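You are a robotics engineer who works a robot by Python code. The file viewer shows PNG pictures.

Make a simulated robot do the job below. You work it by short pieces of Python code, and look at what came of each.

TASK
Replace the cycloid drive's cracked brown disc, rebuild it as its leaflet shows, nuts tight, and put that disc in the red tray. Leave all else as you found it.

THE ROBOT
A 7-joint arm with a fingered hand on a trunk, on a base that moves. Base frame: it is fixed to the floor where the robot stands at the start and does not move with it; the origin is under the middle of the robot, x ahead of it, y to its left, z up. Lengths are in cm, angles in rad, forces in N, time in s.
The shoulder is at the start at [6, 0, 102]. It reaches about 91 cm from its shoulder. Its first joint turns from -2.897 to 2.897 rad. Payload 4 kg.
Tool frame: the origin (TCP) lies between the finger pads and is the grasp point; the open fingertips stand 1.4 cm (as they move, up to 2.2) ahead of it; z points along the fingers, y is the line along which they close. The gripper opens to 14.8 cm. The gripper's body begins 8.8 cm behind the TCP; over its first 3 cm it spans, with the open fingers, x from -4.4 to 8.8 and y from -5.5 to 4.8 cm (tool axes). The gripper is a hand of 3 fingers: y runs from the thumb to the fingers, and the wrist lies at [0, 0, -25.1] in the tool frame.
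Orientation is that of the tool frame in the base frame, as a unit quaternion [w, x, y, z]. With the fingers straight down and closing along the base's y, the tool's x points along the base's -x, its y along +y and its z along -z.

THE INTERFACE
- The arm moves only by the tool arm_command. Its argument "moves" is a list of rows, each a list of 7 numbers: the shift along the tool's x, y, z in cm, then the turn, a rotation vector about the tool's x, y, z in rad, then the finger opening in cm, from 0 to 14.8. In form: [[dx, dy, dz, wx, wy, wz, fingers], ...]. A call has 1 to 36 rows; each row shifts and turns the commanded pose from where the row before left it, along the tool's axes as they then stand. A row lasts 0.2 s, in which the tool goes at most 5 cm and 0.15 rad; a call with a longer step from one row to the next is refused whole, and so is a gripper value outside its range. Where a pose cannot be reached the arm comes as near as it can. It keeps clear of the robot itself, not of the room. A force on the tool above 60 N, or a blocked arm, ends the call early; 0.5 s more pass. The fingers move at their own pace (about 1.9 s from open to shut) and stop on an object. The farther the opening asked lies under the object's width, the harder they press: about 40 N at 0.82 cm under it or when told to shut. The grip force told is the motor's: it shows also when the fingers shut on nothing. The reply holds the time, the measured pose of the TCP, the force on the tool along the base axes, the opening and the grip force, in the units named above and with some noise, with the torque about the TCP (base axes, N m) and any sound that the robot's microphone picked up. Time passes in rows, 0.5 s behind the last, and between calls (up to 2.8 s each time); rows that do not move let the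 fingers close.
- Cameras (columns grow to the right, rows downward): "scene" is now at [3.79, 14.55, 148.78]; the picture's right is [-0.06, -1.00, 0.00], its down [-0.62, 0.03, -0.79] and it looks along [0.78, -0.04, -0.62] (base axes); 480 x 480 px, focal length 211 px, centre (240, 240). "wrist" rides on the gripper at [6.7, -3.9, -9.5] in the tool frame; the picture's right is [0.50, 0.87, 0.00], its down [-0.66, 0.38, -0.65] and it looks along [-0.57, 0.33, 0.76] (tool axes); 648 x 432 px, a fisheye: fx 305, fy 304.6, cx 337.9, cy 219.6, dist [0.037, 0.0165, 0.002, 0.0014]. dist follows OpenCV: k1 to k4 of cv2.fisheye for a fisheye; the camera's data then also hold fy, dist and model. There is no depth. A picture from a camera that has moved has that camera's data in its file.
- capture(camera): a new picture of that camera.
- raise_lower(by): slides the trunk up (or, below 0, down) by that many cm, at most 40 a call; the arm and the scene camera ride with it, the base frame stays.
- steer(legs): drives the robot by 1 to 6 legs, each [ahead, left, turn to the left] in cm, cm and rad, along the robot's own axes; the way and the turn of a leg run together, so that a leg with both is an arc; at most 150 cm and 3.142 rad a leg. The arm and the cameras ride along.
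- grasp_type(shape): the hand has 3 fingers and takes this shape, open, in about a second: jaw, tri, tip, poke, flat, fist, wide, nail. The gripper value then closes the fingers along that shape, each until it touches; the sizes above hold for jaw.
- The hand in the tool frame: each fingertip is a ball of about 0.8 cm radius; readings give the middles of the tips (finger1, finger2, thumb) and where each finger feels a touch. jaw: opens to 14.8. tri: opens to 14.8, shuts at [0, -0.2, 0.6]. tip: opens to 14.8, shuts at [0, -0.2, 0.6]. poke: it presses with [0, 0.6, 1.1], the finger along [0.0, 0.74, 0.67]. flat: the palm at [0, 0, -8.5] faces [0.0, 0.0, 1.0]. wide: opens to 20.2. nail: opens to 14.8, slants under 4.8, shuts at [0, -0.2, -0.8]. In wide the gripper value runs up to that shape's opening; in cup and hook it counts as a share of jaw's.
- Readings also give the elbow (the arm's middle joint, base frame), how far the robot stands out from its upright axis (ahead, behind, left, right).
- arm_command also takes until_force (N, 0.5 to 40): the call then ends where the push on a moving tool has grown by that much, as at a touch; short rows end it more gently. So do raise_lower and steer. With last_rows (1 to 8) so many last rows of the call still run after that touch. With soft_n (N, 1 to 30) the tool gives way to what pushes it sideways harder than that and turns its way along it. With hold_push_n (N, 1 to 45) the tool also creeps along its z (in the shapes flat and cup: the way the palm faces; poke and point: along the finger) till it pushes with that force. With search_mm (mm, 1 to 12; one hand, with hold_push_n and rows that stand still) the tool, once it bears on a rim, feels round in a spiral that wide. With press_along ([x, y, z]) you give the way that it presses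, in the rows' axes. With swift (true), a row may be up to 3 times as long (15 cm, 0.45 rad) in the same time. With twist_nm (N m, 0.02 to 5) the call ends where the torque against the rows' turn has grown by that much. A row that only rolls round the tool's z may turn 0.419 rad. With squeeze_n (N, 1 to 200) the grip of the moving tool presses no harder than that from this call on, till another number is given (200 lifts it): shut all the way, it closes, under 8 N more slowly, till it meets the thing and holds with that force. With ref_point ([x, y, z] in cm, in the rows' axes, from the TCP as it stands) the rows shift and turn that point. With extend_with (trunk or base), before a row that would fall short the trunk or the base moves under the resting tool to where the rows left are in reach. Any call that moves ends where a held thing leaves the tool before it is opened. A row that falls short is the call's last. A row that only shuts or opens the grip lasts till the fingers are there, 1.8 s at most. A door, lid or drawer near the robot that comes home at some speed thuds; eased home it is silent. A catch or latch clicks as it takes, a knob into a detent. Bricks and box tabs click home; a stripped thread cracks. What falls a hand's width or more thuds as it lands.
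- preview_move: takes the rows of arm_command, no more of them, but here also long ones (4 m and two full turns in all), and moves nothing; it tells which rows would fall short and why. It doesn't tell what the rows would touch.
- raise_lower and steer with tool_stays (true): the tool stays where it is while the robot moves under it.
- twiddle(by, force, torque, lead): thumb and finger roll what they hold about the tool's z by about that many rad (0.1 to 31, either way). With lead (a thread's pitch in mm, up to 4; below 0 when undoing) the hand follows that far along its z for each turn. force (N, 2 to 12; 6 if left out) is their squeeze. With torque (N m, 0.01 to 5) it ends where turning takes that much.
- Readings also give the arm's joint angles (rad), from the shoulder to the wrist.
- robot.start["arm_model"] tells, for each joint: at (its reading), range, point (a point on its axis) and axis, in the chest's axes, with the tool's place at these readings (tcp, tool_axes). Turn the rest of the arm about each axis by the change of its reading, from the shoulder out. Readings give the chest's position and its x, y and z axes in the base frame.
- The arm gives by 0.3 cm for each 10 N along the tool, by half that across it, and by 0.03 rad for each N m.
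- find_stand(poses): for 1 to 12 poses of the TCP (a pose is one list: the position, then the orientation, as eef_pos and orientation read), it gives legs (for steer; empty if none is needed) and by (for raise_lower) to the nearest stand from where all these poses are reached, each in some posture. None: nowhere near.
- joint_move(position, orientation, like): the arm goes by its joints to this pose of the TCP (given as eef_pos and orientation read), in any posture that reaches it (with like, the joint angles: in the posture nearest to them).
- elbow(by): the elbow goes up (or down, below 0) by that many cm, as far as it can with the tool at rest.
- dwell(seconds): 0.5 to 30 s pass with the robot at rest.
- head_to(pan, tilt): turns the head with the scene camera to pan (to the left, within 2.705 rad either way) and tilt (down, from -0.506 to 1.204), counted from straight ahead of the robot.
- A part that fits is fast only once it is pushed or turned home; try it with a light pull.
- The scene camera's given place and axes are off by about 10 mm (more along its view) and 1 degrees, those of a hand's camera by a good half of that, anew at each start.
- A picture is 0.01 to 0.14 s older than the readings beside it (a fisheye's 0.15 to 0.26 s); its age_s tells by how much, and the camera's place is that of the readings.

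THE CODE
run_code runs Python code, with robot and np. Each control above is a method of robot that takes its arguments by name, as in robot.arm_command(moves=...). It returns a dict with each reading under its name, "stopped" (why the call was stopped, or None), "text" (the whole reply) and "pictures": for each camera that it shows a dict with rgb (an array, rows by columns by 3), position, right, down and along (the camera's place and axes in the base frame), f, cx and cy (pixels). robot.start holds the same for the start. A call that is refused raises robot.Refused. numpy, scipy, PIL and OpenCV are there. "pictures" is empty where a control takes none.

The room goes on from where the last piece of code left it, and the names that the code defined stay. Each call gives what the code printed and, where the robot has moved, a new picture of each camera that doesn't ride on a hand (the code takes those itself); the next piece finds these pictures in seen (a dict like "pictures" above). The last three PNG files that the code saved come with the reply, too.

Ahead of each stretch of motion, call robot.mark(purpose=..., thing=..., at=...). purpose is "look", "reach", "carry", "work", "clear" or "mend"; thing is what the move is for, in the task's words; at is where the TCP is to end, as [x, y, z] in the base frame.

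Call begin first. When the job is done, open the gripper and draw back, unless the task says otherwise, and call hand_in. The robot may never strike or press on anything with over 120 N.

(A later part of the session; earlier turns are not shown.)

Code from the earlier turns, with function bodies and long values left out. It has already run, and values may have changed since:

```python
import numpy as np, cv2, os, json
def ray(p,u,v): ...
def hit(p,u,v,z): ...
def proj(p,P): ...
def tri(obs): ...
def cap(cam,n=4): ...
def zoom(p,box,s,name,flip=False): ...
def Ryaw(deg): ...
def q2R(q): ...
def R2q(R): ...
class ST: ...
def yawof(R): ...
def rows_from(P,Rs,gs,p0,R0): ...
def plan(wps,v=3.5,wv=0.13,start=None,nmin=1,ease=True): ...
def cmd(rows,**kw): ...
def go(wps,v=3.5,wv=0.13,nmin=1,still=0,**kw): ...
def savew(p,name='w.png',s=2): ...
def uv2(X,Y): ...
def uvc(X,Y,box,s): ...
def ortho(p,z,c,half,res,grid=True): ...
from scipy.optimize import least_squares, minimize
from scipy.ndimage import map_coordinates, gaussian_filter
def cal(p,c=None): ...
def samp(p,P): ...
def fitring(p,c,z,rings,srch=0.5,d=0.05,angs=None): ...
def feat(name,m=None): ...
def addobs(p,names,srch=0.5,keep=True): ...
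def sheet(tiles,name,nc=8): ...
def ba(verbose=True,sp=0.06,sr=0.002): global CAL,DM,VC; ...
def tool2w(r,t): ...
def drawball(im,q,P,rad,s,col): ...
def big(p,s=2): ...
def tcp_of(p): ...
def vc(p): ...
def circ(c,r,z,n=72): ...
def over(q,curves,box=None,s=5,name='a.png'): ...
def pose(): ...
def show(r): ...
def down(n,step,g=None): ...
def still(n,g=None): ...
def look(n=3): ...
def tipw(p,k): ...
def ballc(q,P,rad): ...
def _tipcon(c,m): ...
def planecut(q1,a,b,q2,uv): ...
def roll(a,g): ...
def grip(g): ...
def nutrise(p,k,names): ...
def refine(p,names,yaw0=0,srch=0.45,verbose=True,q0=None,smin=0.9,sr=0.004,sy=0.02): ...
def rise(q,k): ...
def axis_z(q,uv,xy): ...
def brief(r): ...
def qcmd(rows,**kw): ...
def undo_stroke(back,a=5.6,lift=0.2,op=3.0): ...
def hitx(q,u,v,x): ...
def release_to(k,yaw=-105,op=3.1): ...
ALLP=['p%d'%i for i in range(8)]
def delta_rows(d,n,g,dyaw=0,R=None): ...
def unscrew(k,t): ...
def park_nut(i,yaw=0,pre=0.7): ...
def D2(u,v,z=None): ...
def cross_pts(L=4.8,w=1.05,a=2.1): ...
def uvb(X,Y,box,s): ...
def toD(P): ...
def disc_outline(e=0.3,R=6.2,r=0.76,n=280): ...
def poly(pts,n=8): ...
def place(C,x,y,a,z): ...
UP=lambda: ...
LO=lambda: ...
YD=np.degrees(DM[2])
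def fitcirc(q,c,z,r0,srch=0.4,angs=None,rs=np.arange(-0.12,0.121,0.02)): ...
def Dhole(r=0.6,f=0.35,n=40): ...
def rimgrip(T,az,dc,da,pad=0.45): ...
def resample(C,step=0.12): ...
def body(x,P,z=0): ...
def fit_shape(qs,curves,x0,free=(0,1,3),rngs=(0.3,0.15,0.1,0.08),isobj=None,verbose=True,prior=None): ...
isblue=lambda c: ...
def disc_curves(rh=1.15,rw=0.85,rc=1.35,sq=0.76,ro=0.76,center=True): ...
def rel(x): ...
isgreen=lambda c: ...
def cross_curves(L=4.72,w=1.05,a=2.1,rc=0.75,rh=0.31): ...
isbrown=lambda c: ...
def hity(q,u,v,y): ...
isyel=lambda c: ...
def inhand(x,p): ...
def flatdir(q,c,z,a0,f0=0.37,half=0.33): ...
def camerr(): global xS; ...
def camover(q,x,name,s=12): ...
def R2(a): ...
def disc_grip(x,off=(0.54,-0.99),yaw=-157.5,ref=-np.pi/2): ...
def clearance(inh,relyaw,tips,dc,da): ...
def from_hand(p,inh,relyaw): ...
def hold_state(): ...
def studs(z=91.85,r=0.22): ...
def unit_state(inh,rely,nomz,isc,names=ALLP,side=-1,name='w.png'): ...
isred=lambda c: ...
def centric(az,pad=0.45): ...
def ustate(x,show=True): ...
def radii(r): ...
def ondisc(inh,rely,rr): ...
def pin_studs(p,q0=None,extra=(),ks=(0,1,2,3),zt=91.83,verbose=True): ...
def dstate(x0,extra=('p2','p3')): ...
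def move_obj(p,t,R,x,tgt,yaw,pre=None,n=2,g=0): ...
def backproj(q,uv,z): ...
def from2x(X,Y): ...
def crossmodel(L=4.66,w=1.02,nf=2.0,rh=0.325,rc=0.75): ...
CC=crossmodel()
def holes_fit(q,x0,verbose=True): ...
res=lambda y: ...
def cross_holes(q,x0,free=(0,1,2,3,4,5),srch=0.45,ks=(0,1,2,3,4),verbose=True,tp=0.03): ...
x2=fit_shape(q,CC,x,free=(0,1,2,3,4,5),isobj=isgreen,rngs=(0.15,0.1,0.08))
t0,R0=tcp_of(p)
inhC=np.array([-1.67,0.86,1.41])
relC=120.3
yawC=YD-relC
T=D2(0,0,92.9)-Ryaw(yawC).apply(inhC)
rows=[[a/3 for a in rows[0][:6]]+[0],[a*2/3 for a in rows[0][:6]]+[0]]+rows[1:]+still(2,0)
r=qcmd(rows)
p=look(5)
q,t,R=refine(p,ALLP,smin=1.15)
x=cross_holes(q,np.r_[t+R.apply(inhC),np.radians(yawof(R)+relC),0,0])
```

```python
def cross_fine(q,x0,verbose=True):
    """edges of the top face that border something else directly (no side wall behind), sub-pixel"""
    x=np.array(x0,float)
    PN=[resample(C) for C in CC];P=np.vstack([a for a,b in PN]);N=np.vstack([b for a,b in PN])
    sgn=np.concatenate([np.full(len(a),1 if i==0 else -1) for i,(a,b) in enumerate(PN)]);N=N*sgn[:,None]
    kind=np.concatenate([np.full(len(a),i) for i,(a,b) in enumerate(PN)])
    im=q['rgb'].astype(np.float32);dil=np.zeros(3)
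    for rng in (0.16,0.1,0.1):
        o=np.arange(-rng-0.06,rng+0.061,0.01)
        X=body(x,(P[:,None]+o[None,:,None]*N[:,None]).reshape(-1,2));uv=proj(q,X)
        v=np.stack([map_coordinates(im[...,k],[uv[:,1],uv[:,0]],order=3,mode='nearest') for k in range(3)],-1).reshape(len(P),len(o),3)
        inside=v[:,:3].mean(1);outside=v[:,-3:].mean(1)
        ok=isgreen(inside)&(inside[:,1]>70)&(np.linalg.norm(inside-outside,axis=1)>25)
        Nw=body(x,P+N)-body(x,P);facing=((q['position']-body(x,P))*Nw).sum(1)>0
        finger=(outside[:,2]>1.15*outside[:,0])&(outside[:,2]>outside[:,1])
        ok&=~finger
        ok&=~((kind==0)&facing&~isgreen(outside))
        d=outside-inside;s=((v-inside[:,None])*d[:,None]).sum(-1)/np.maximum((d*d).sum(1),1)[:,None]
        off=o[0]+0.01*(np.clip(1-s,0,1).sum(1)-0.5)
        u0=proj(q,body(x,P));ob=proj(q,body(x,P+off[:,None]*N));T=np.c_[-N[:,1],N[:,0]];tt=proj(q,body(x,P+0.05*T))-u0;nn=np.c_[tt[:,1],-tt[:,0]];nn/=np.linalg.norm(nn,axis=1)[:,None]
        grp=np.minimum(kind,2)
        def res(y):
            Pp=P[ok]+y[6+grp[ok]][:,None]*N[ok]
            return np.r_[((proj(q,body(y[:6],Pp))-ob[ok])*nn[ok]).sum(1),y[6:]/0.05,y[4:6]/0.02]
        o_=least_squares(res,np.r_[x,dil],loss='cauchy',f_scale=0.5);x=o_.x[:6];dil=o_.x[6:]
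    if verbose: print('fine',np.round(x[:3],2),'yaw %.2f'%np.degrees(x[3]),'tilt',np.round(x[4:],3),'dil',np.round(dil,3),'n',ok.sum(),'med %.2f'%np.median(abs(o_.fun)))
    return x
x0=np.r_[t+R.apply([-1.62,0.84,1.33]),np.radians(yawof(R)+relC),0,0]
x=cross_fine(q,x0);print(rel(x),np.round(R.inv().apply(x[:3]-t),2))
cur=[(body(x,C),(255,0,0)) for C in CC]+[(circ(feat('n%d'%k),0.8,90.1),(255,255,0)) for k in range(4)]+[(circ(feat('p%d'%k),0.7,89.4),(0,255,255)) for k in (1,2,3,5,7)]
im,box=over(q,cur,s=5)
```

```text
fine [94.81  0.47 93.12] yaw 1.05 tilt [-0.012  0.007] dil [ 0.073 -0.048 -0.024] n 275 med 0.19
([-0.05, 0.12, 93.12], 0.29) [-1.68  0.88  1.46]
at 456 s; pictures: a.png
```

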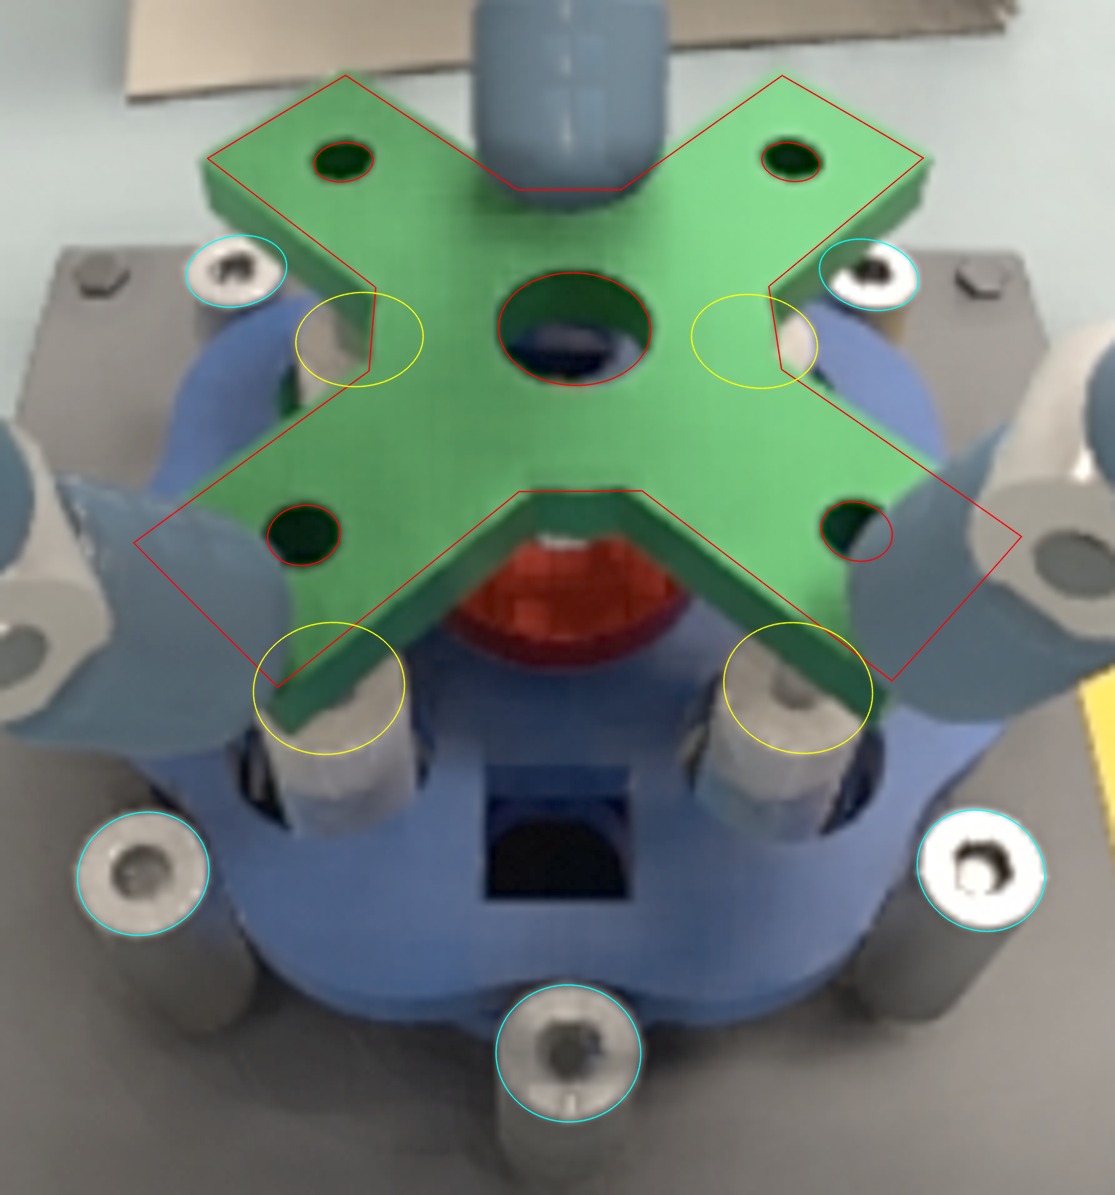

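```python
rows=delta_rows([0.05,-0.14,-0.2],2,0,-0.25,R=R)+down(11,0.1,0)
r=qcmd(rows,until_force=2.5);print(radii(r))
p=look(5);savew(p,'w.png')
q,t,R=refine(p,ALLP,smin=1.15)
x0=np.r_[t+R.apply([-1.68,0.88,1.44]),np.radians(yawof(R)+120.5),0,0]
x=cross_fine(q,x0);print(rel(x),np.round(R.inv().apply(x[:3]-t),2))
```

```text
t 458.3 tcp [95.17, 2.14, 93.31] yaw -119.6 F [-0.5, 0.7, -0.8] T [0.03, 0.04, -0.04] w 5.7 gf 11.5 j7 0.442  []
([3.67, 3.84, 3.52], [[2.91, 2.16, 1.45], [-3.31, 1.87, 1.5], [-0.42, -3.72, 1.36]])
pinned on ['p1', 'p2', 'p3'] rms 0.18 shift [-0.14  0.03 -0.05] rot [-0.0002  0.0021  0.0008] tcp [95.03  2.17 93.26] yaw -119.5
fine [9.493e+01 9.000e-02 9.165e+01] yaw 1.06 tilt [-0.011 -0.   ] dil [ 0.095 -0.046  0.026] n 304 med 0.18
([0.06, -0.26, 91.65], 0.3) [-1.85  0.94  1.63]
at 458 s; pictures: scene, w.png
```

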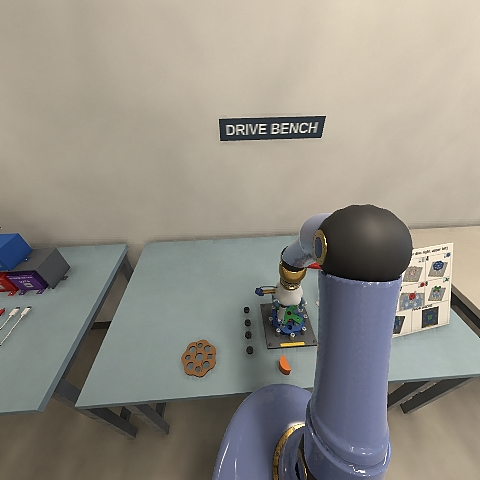

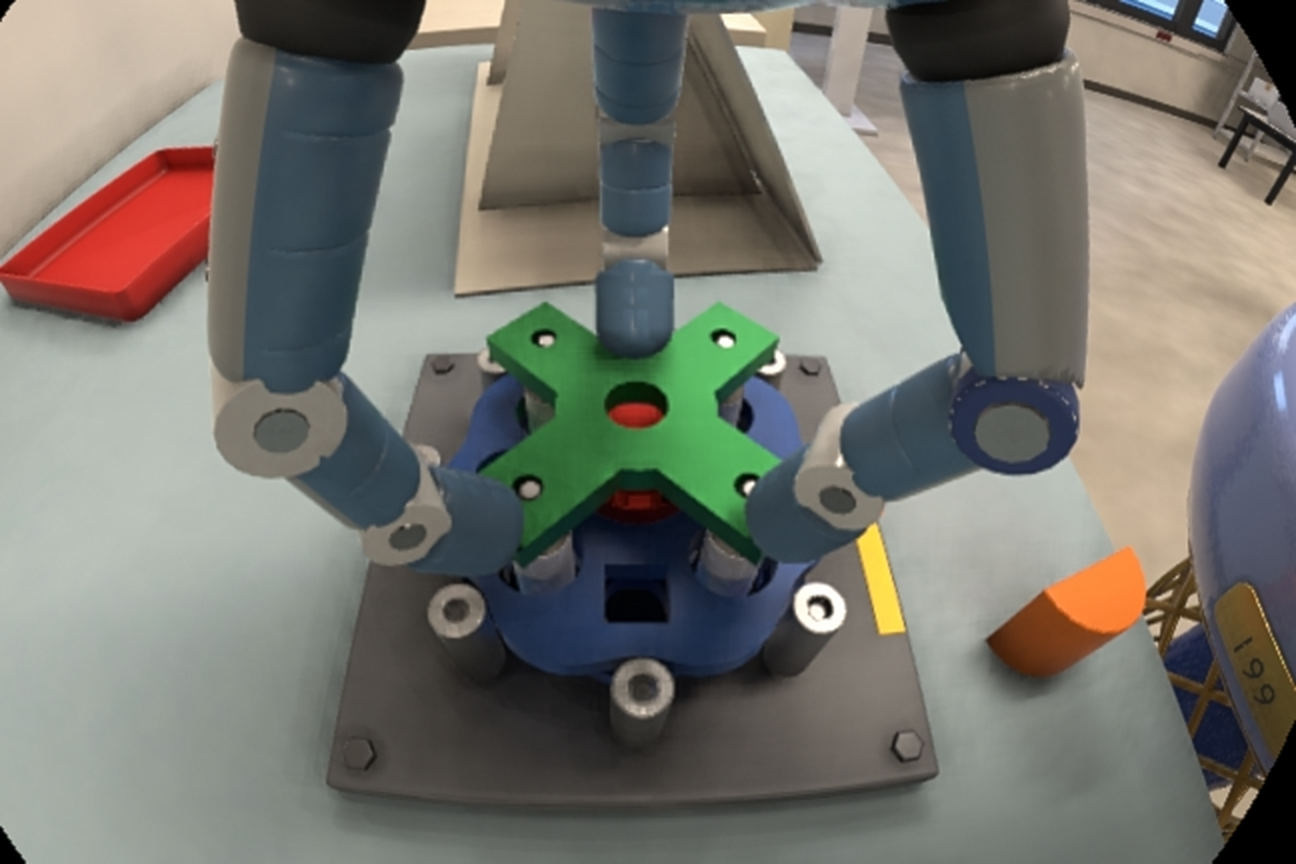

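```python
r=qcmd(down(10,0.1,0),until_force=2.5);print(radii(r))
p=look(5);savew(p,'w.png')
q,t,R=refine(p,ALLP,smin=1.15)
x0=np.r_[t+R.apply([-1.68,0.88,1.44]),np.radians(yawof(R)+120.5),0,0]
x=cross_fine(q,x0);print(rel(x),np.round(R.inv().apply(x[:3]-t),2))
```

```text
t 459.4 tcp [95.06, 2.01, 93.12] yaw -119.7 F [-0.8, 2.7, 0.5] T [0.08, -0.02, -0.09] w 5.69 gf 12.5 j7 0.436 stopped in row 3: the force on the tool changed by as much as was asked; the commanded pose now lies on the row's line, as far along as the tool got []
([3.57, 3.74, 3.52], [[2.87, 2.0, 1.55], [-3.35, 1.86, 1.49], [-0.4, -3.73, 1.43]])
pinned on ['p1', 'p2', 'p3'] rms 0.17 shift [-0.04  0.1  -0.01] rot [ 0.0001  0.0018 -0.    ] tcp [95.02  2.11 93.12] yaw -119.7
fine [9.489e+01 7.000e-02 9.151e+01] yaw 0.95 tilt [-0.009  0.002] dil [ 0.096 -0.048  0.092] n 307 med 0.18
([0.02, -0.28, 91.51], 0.18) [-1.82  0.91  1.62]
at 459 s; pictures: scene, w.png
```

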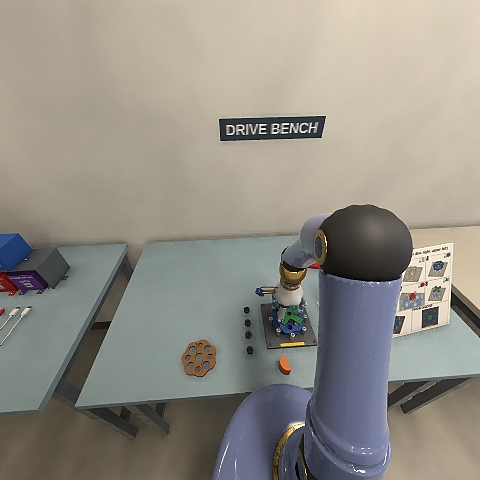

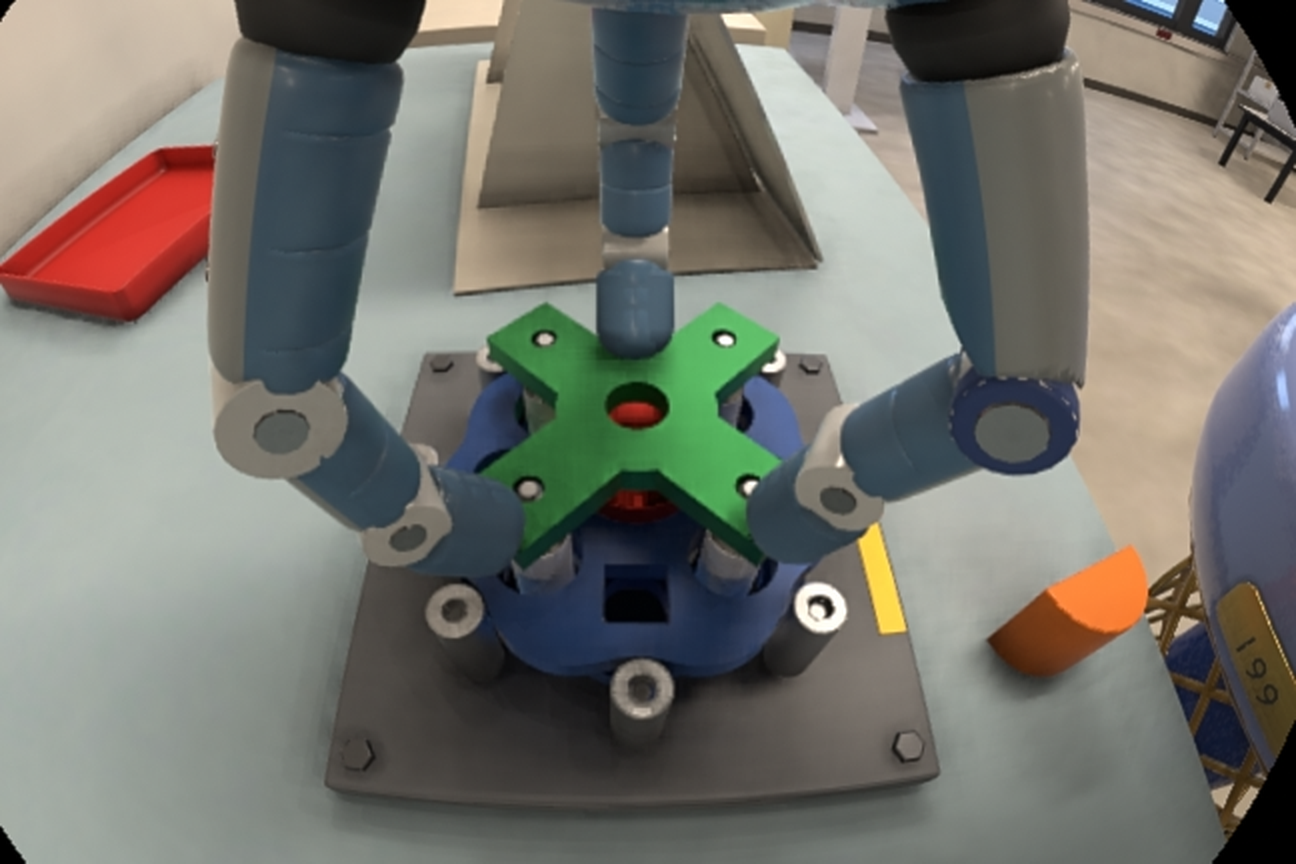

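```python
r=qcmd(delta_rows([-0.05,0.14,-0.03],1,0,0,R=R)+still(2,0));print(radii(r))
r=qcmd(down(9,0.1,0),until_force=3);print(radii(r))
p=look(5);savew(p,'w.png')
q,t,R=refine(p,ALLP,smin=1.15)
```

```text
t 460.1 tcp [95.06, 2.02, 93.12] yaw -119.7 F [-0.01, 0.31, 0.17] T [0.06, 0.0, -0.01] w 5.65 gf 11.9 j7 0.436  []
([3.61, 3.74, 3.52], [[2.89, 2.0, 1.5], [-3.32, 1.86, 1.48], [-0.41, -3.66, 1.35]])
t 461.1 tcp [95.07, 2.05, 93.03] yaw -119.8 F [0.7, -0.3, -0.2] T [0.06, -0.03, 0.02] w 5.65 gf 12.0 j7 0.438 stopped in row 2: the force on the tool changed by as much as was asked; the commanded pose now lies on the row's line, as far along as the tool got []
([3.61, 3.75, 3.52], [[2.85, 2.03, 1.49], [-3.3, 1.88, 1.46], [-0.42, -3.65, 1.36]])
pinned on ['p1', 'p2', 'p3'] rms 0.17 shift [-0.06  0.1   0.03] rot [0.     0.0019 0.001 ] tcp [95.01  2.15 93.06] yaw -119.7
at 461 s; pictures: scene, w.png
```

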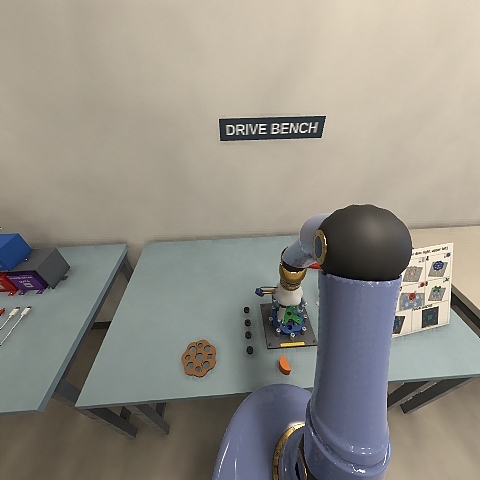

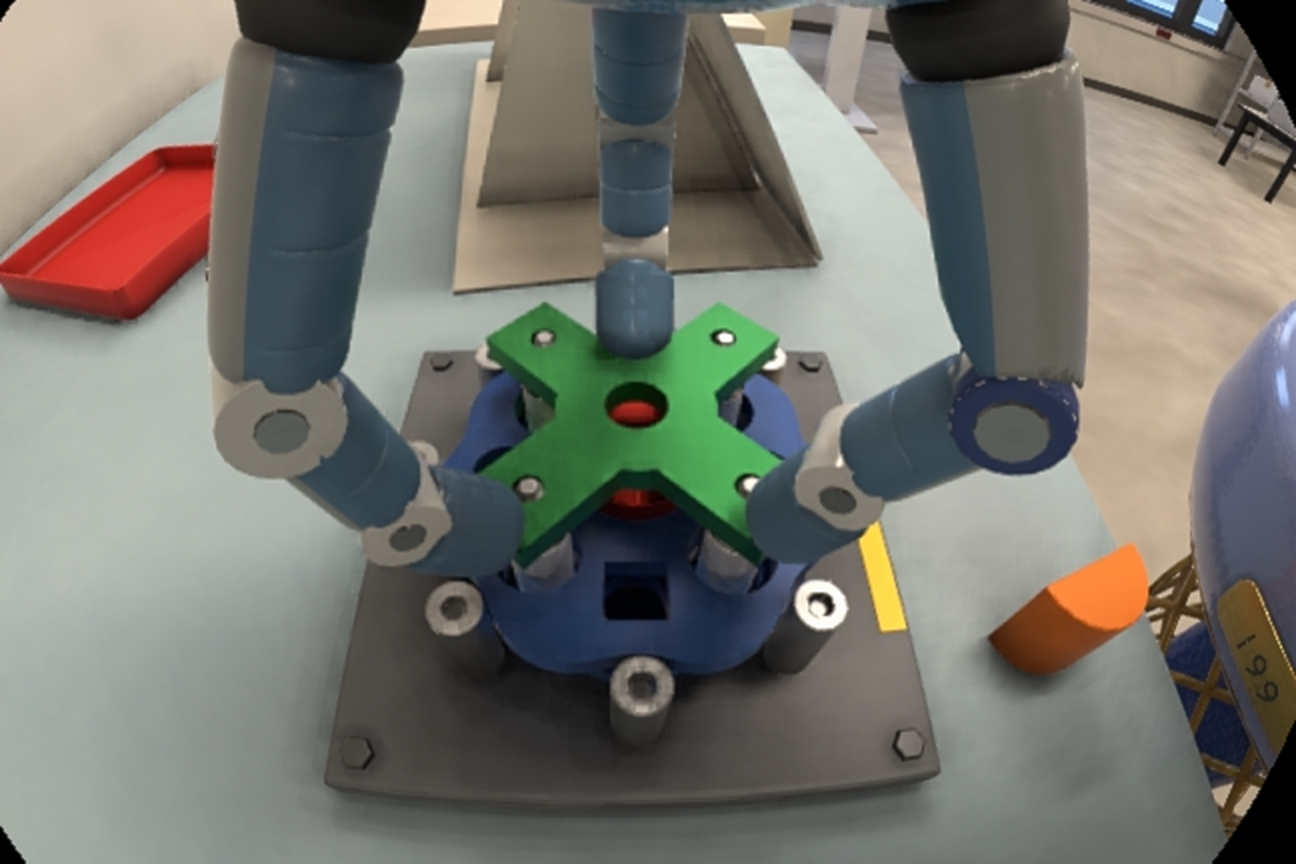

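```python
robot.mark(purpose="clear",thing="green cross",at=[95.0,2.2,94.3])
r=qcmd(grip(8.0)+down(2,-0.6,8.0)+still(2,8.0));print(radii(r))
p=look(5);savew(p,'w.png')
q,t,R=refine(p,ALLP,smin=1.15)
x=cross_fine(q,np.r_[D2(0,0,90.88),np.radians(YD),0,0]);print(rel(x))
cur=[(body(x,C),(255,0,0)) for C in CC]+[(circ(feat('n%d'%k),0.22,91.83),(255,255,0)) for k in range(4)]
im,box=over(q,cur,s=6)
```

```text
t 462.8 tcp [95.07, 2.12, 94.33] yaw -119.6 F [-0.23, 0.22, 0.17] T [-0.02, -0.01, 0.02] w 7.99 gf 0.1 j7 0.442  []
([4.84, 4.72, 4.86], None)
pinned on ['p0', 'p1', 'p2', 'p3', 'p5', 'p6', 'p7'] rms 0.36 shift [-0.04  0.06 -0.03] rot [0.0004 0.0008 0.0004] tcp [95.03  2.17 94.3 ] yaw -119.6
fine [94.89  0.22 90.67] yaw 1.10 tilt [ 0.007 -0.005] dil [ 0.094 -0.041  0.016] n 339 med 0.18
([0.02, -0.13, 90.67], 0.34)
at 463 s; pictures: scene, w.png, a.png
```

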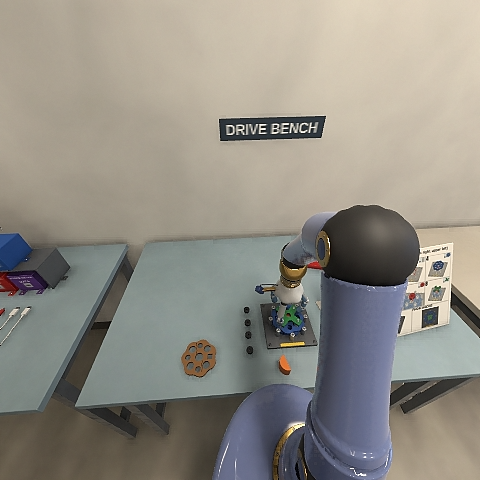

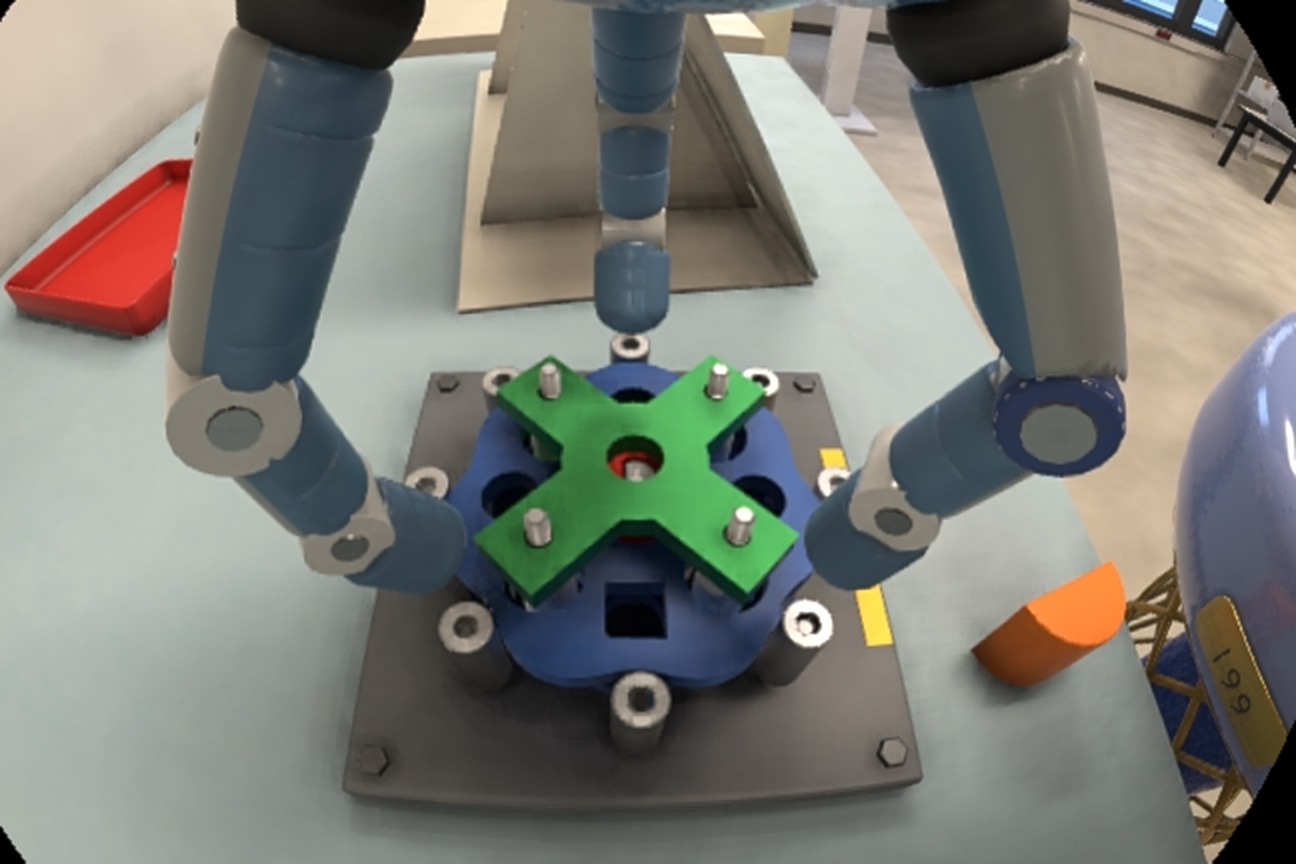

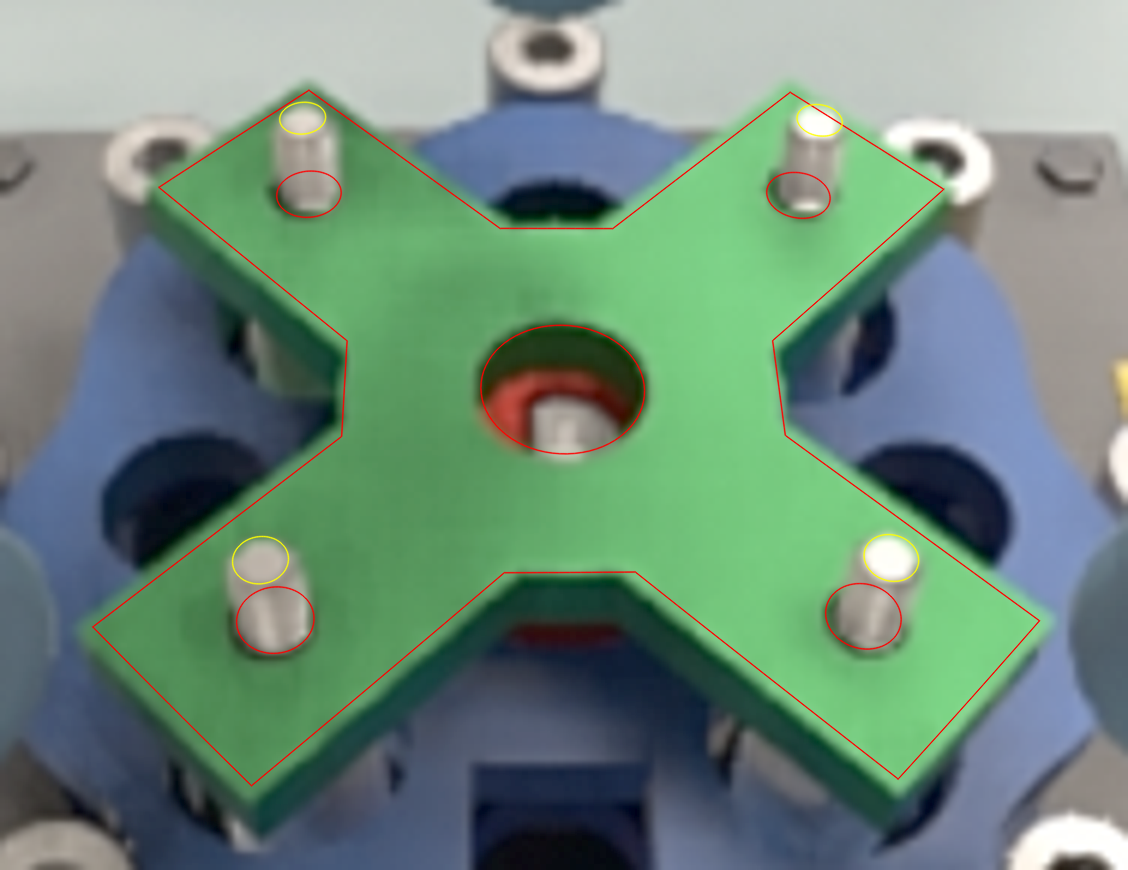

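```python
NUTS={0:(101.05,14.5),2:(91.1,14.5),1:(85.95,14.6),3:(95.85,14.6)}
def nutfit(q,xy,z,srch=0.6):
    c,s=fitring(q,np.array(xy),z,[(1.09,0),(0.3,-1)],srch);return c,s
robot.mark(purpose="reach",thing="nut on the bench",at=[101.05,14.5,86.55])
t0,R0=tcp_of(p)
rows=plan([([96.0,4.6,95.0],-100,6.5),([99.3,11.5,93.6],-62,3.8),([101.05,14.5,88.7],-30,3.5)],v=2.4,wv=0.147,start=(t0,R0))+still(2,3.5)
qcmd(rows)
p=look(5);q=cal(p);savew(p,'w.png');t,R=tcp_of(p)
for k in NUTS:
    uv=proj(q,np.r_[NUTS[k],86.4]);print(k,np.round(uv),nutfit(q,NUTS[k],86.4))
c,s=nutfit(q,NUTS[0],86.4)
im,box=over(q,[(circ(c,1.09,86.4),(255,0,0)),(circ(c,0.3,86.4),(255,0,0))],s=8)
```

```text
t 465.7 tcp [100.97, 14.77, 88.75] yaw -30.1 F [0.28, 0.02, 0.18] T [0.01, 0.02, 0.0] w 3.57 gf 0.2 j7 -0.59  []
0 [325. 188.] (array([100.94374287,  14.60734261,  86.4       ]), np.float64(1.4896413087844849))
2 [319. -46.] (array([91.70168091, 14.36012146, 86.4       ]), np.float64(0.1553199291229248))
1 [ 320. -192.] (array([85.35, 14.  , 86.4 ]), np.float64(0.0))
3 [325.  80.] (array([95.75440948, 14.63200378, 86.4       ]), np.float64(1.1210110187530518))
at 466 s; pictures: scene, w.png, a.png
```

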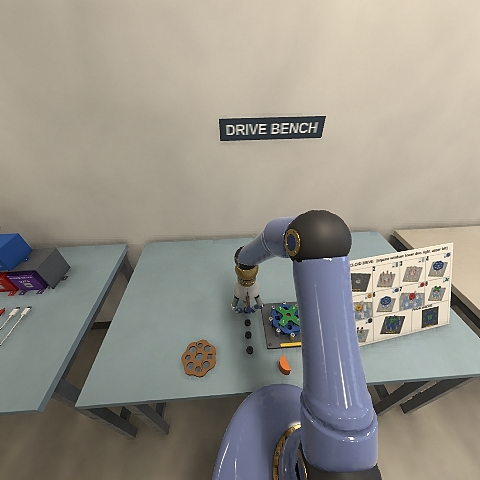

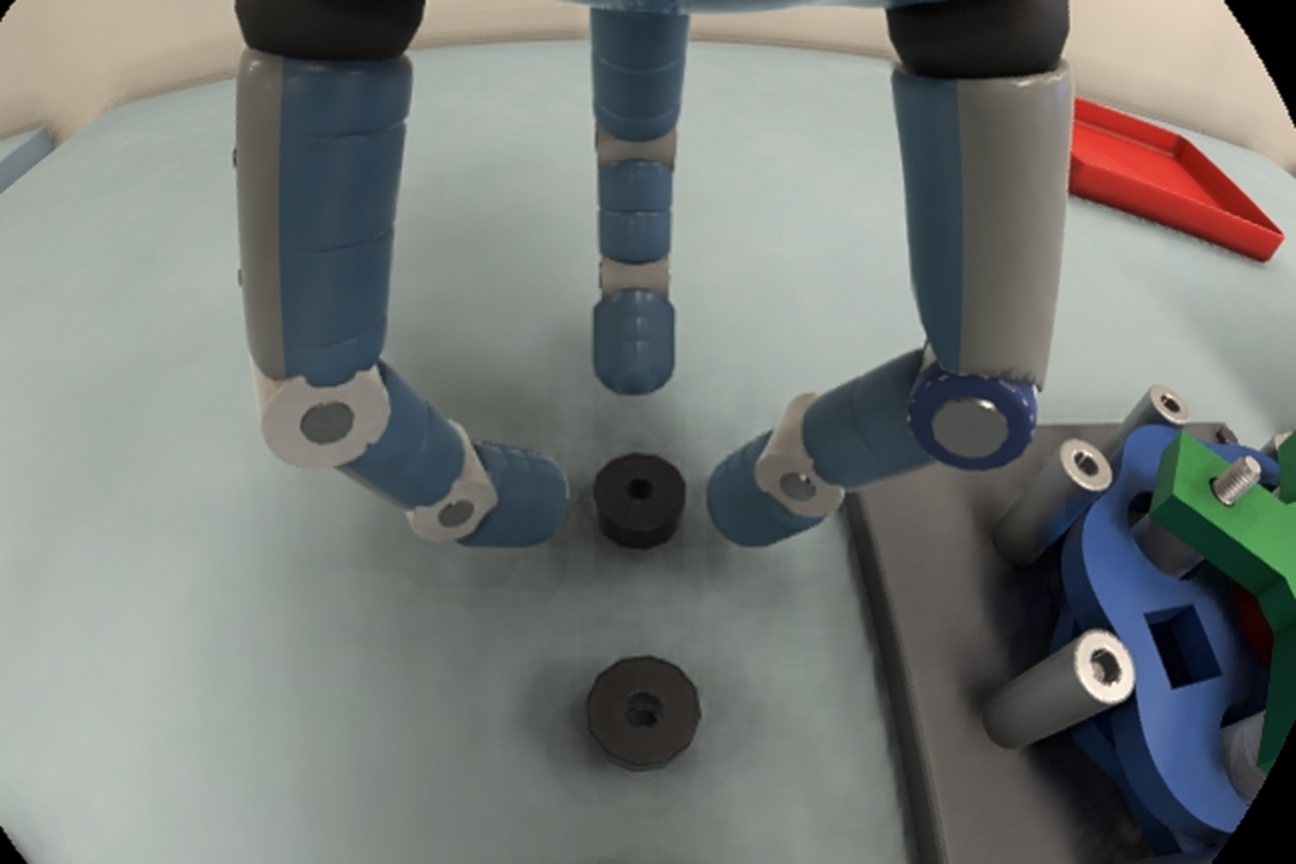

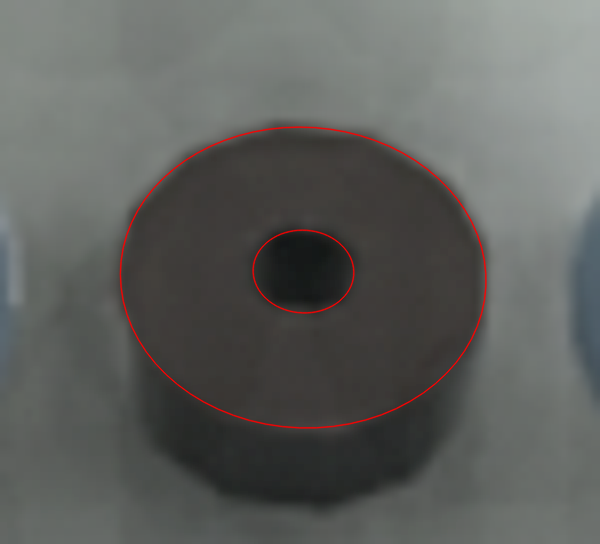

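```python
def pick_nut(p,c,yaw):
    t0,R0=tcp_of(p);T=np.array([c[0],c[1],86.72])
    rows=plan([(T+[0,0,0.6],yaw,3.4),(T,yaw,3.4)],v=0.8,wv=0.1,start=(t0,R0))+still(1,3.4)+grip(0)+still(1,0)
    r=qcmd(rows,squeeze_n=14);print(radii(r));return r
def nut_inhand(p,zt=0.3):
    q=cal(p);t,R=tcp_of(p);best=None
    c,s=fitring(q,t[:2],t[2]-zt,[(0.3,-1)],0.5)
    return c,s,R.inv().apply(c-t)
r=pick_nut(p,c,-25)
p=look(5);savew(p,'w.png');t,R=tcp_of(p);q=cal(p)
c,s,ih=nut_inhand(p,t[2]-86.4);print(c,s,ih)
im,box=over(q,[(circ(c,1.09,c[2]),(255,0,0)),(circ(c,0.3,c[2]),(255,0,0))],s=8)
```

```text
t 468.3 tcp [100.83, 14.41, 86.81] yaw -25.0 F [0.14, -0.03, 0.09] T [0.02, 0.01, -0.03] w 1.83 gf 12.2 j7 -0.653  []
([1.74, 1.83, 1.38], [[1.08, 0.69, 0.52], [-1.15, 0.69, 0.48], [-0.15, -0.79, 0.53]])
[101.01683442  14.65014439  86.4       ] 0.830463707447052 [-0.06893422  0.30164471  0.40826703]
at 468 s; pictures: scene, w.png, a.png
```

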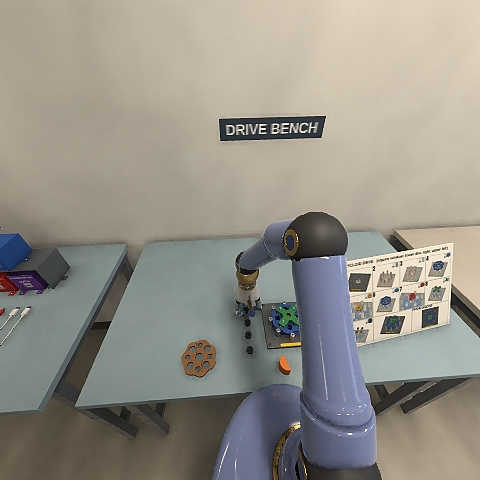

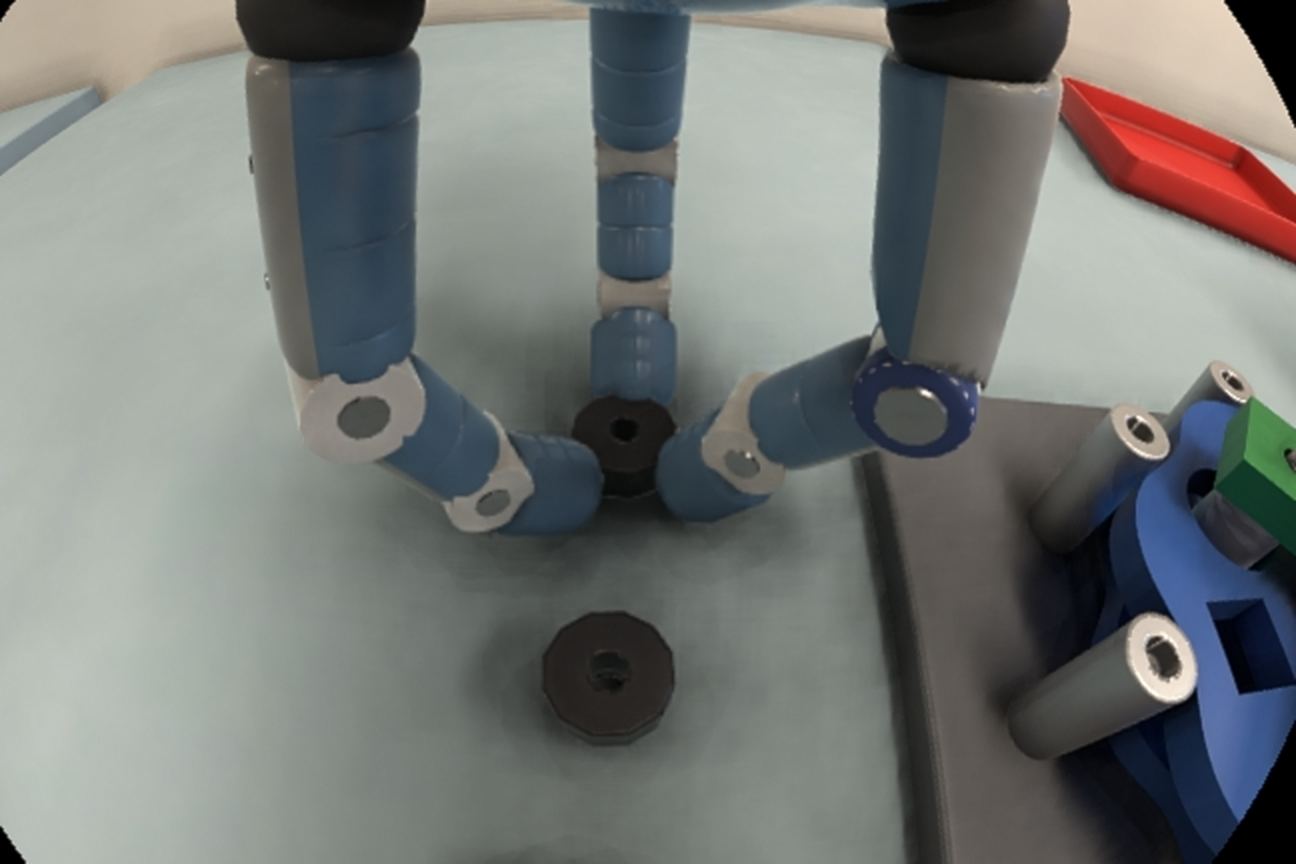

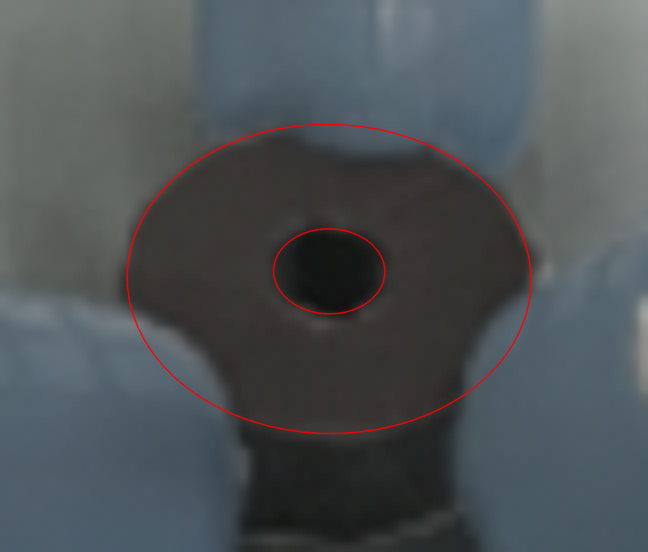

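```python
def carry_nut(p,k,ih,yaw,zb=92.3):
    t0,R0=tcp_of(p);f=feat('n%d'%k);y0=yawof(R0)
    T=np.array([f[0],f[1],zb+1.4])-Ryaw(yaw).apply(ih)
    robot.mark(purpose="carry",thing="nut onto its stud",at=[T[0],T[1],93.1])
    rows=down(1,-0.3,0)+down(1,-0.7,0)
    u=(T[:2]-t0[:2]);L=np.linalg.norm(u);u/=L
    rows+=plan([([*(t0[:2]+1.2*u),91.3],y0+(yaw-y0)*0.2,0),([*(t0[:2]+5.5*u),94.7],y0+(yaw-y0)*0.5,0),([*(T[:2]-1.5*u),94.9],y0+(yaw-y0)*0.9,0),(T,yaw,0)],v=2.4,wv=0.145,start=(t0+[0,0,1.0],R0))+still(2,0)
    r=qcmd(rows);print(radii(r));return r
r=carry_nut(p,0,np.array([-0.07,0.26,0.38]),40)
p=look(5);savew(p,'w.png');q,t,R=refine(p,ALLP,smin=1.15)
c,s=fitring(q,(t+R.apply([-0.07,0.26,0.38]))[:2],t[2]-0.38,[(0.3,-1),(1.09,0)],0.4);print(c,s,R.inv().apply(c-t),c-feat('n0'))
im,box=over(q,[(circ(c,1.09,c[2]),(255,0,0)),(circ(c,0.3,c[2]),(255,0,0))]+[(circ(feat('n%d'%k),0.22,91.83),(255,255,0)) for k in range(4)],s=5)
```

```text
t 471.5 tcp [97.64, 2.74, 93.97] yaw 39.9 F [-0.11, 0.05, 0.0] T [0.03, -0.01, -0.01] w 1.86 gf 14.0 j7 -1.96  []
([1.77, 1.81, 1.16], [[1.01, 0.86, 0.5], [-1.19, 0.71, 0.64], [-0.11, -0.63, 0.56]])
pinned on ['p0', 'p3', 'p4', 'p7'] rms 0.18 shift [-0.04 -0.01  0.03] rot [ 0.0004 -0.0016 -0.0038] tcp [97.6   2.72 94.  ] yaw 39.7
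[97.35972743  3.20839628 93.62223638] 1.5521876811981201 [-0.12572326  0.52497043  0.37979251] [0.0457825  0.34556565 1.33613631]
at 472 s; pictures: scene, w.png, a.png
```

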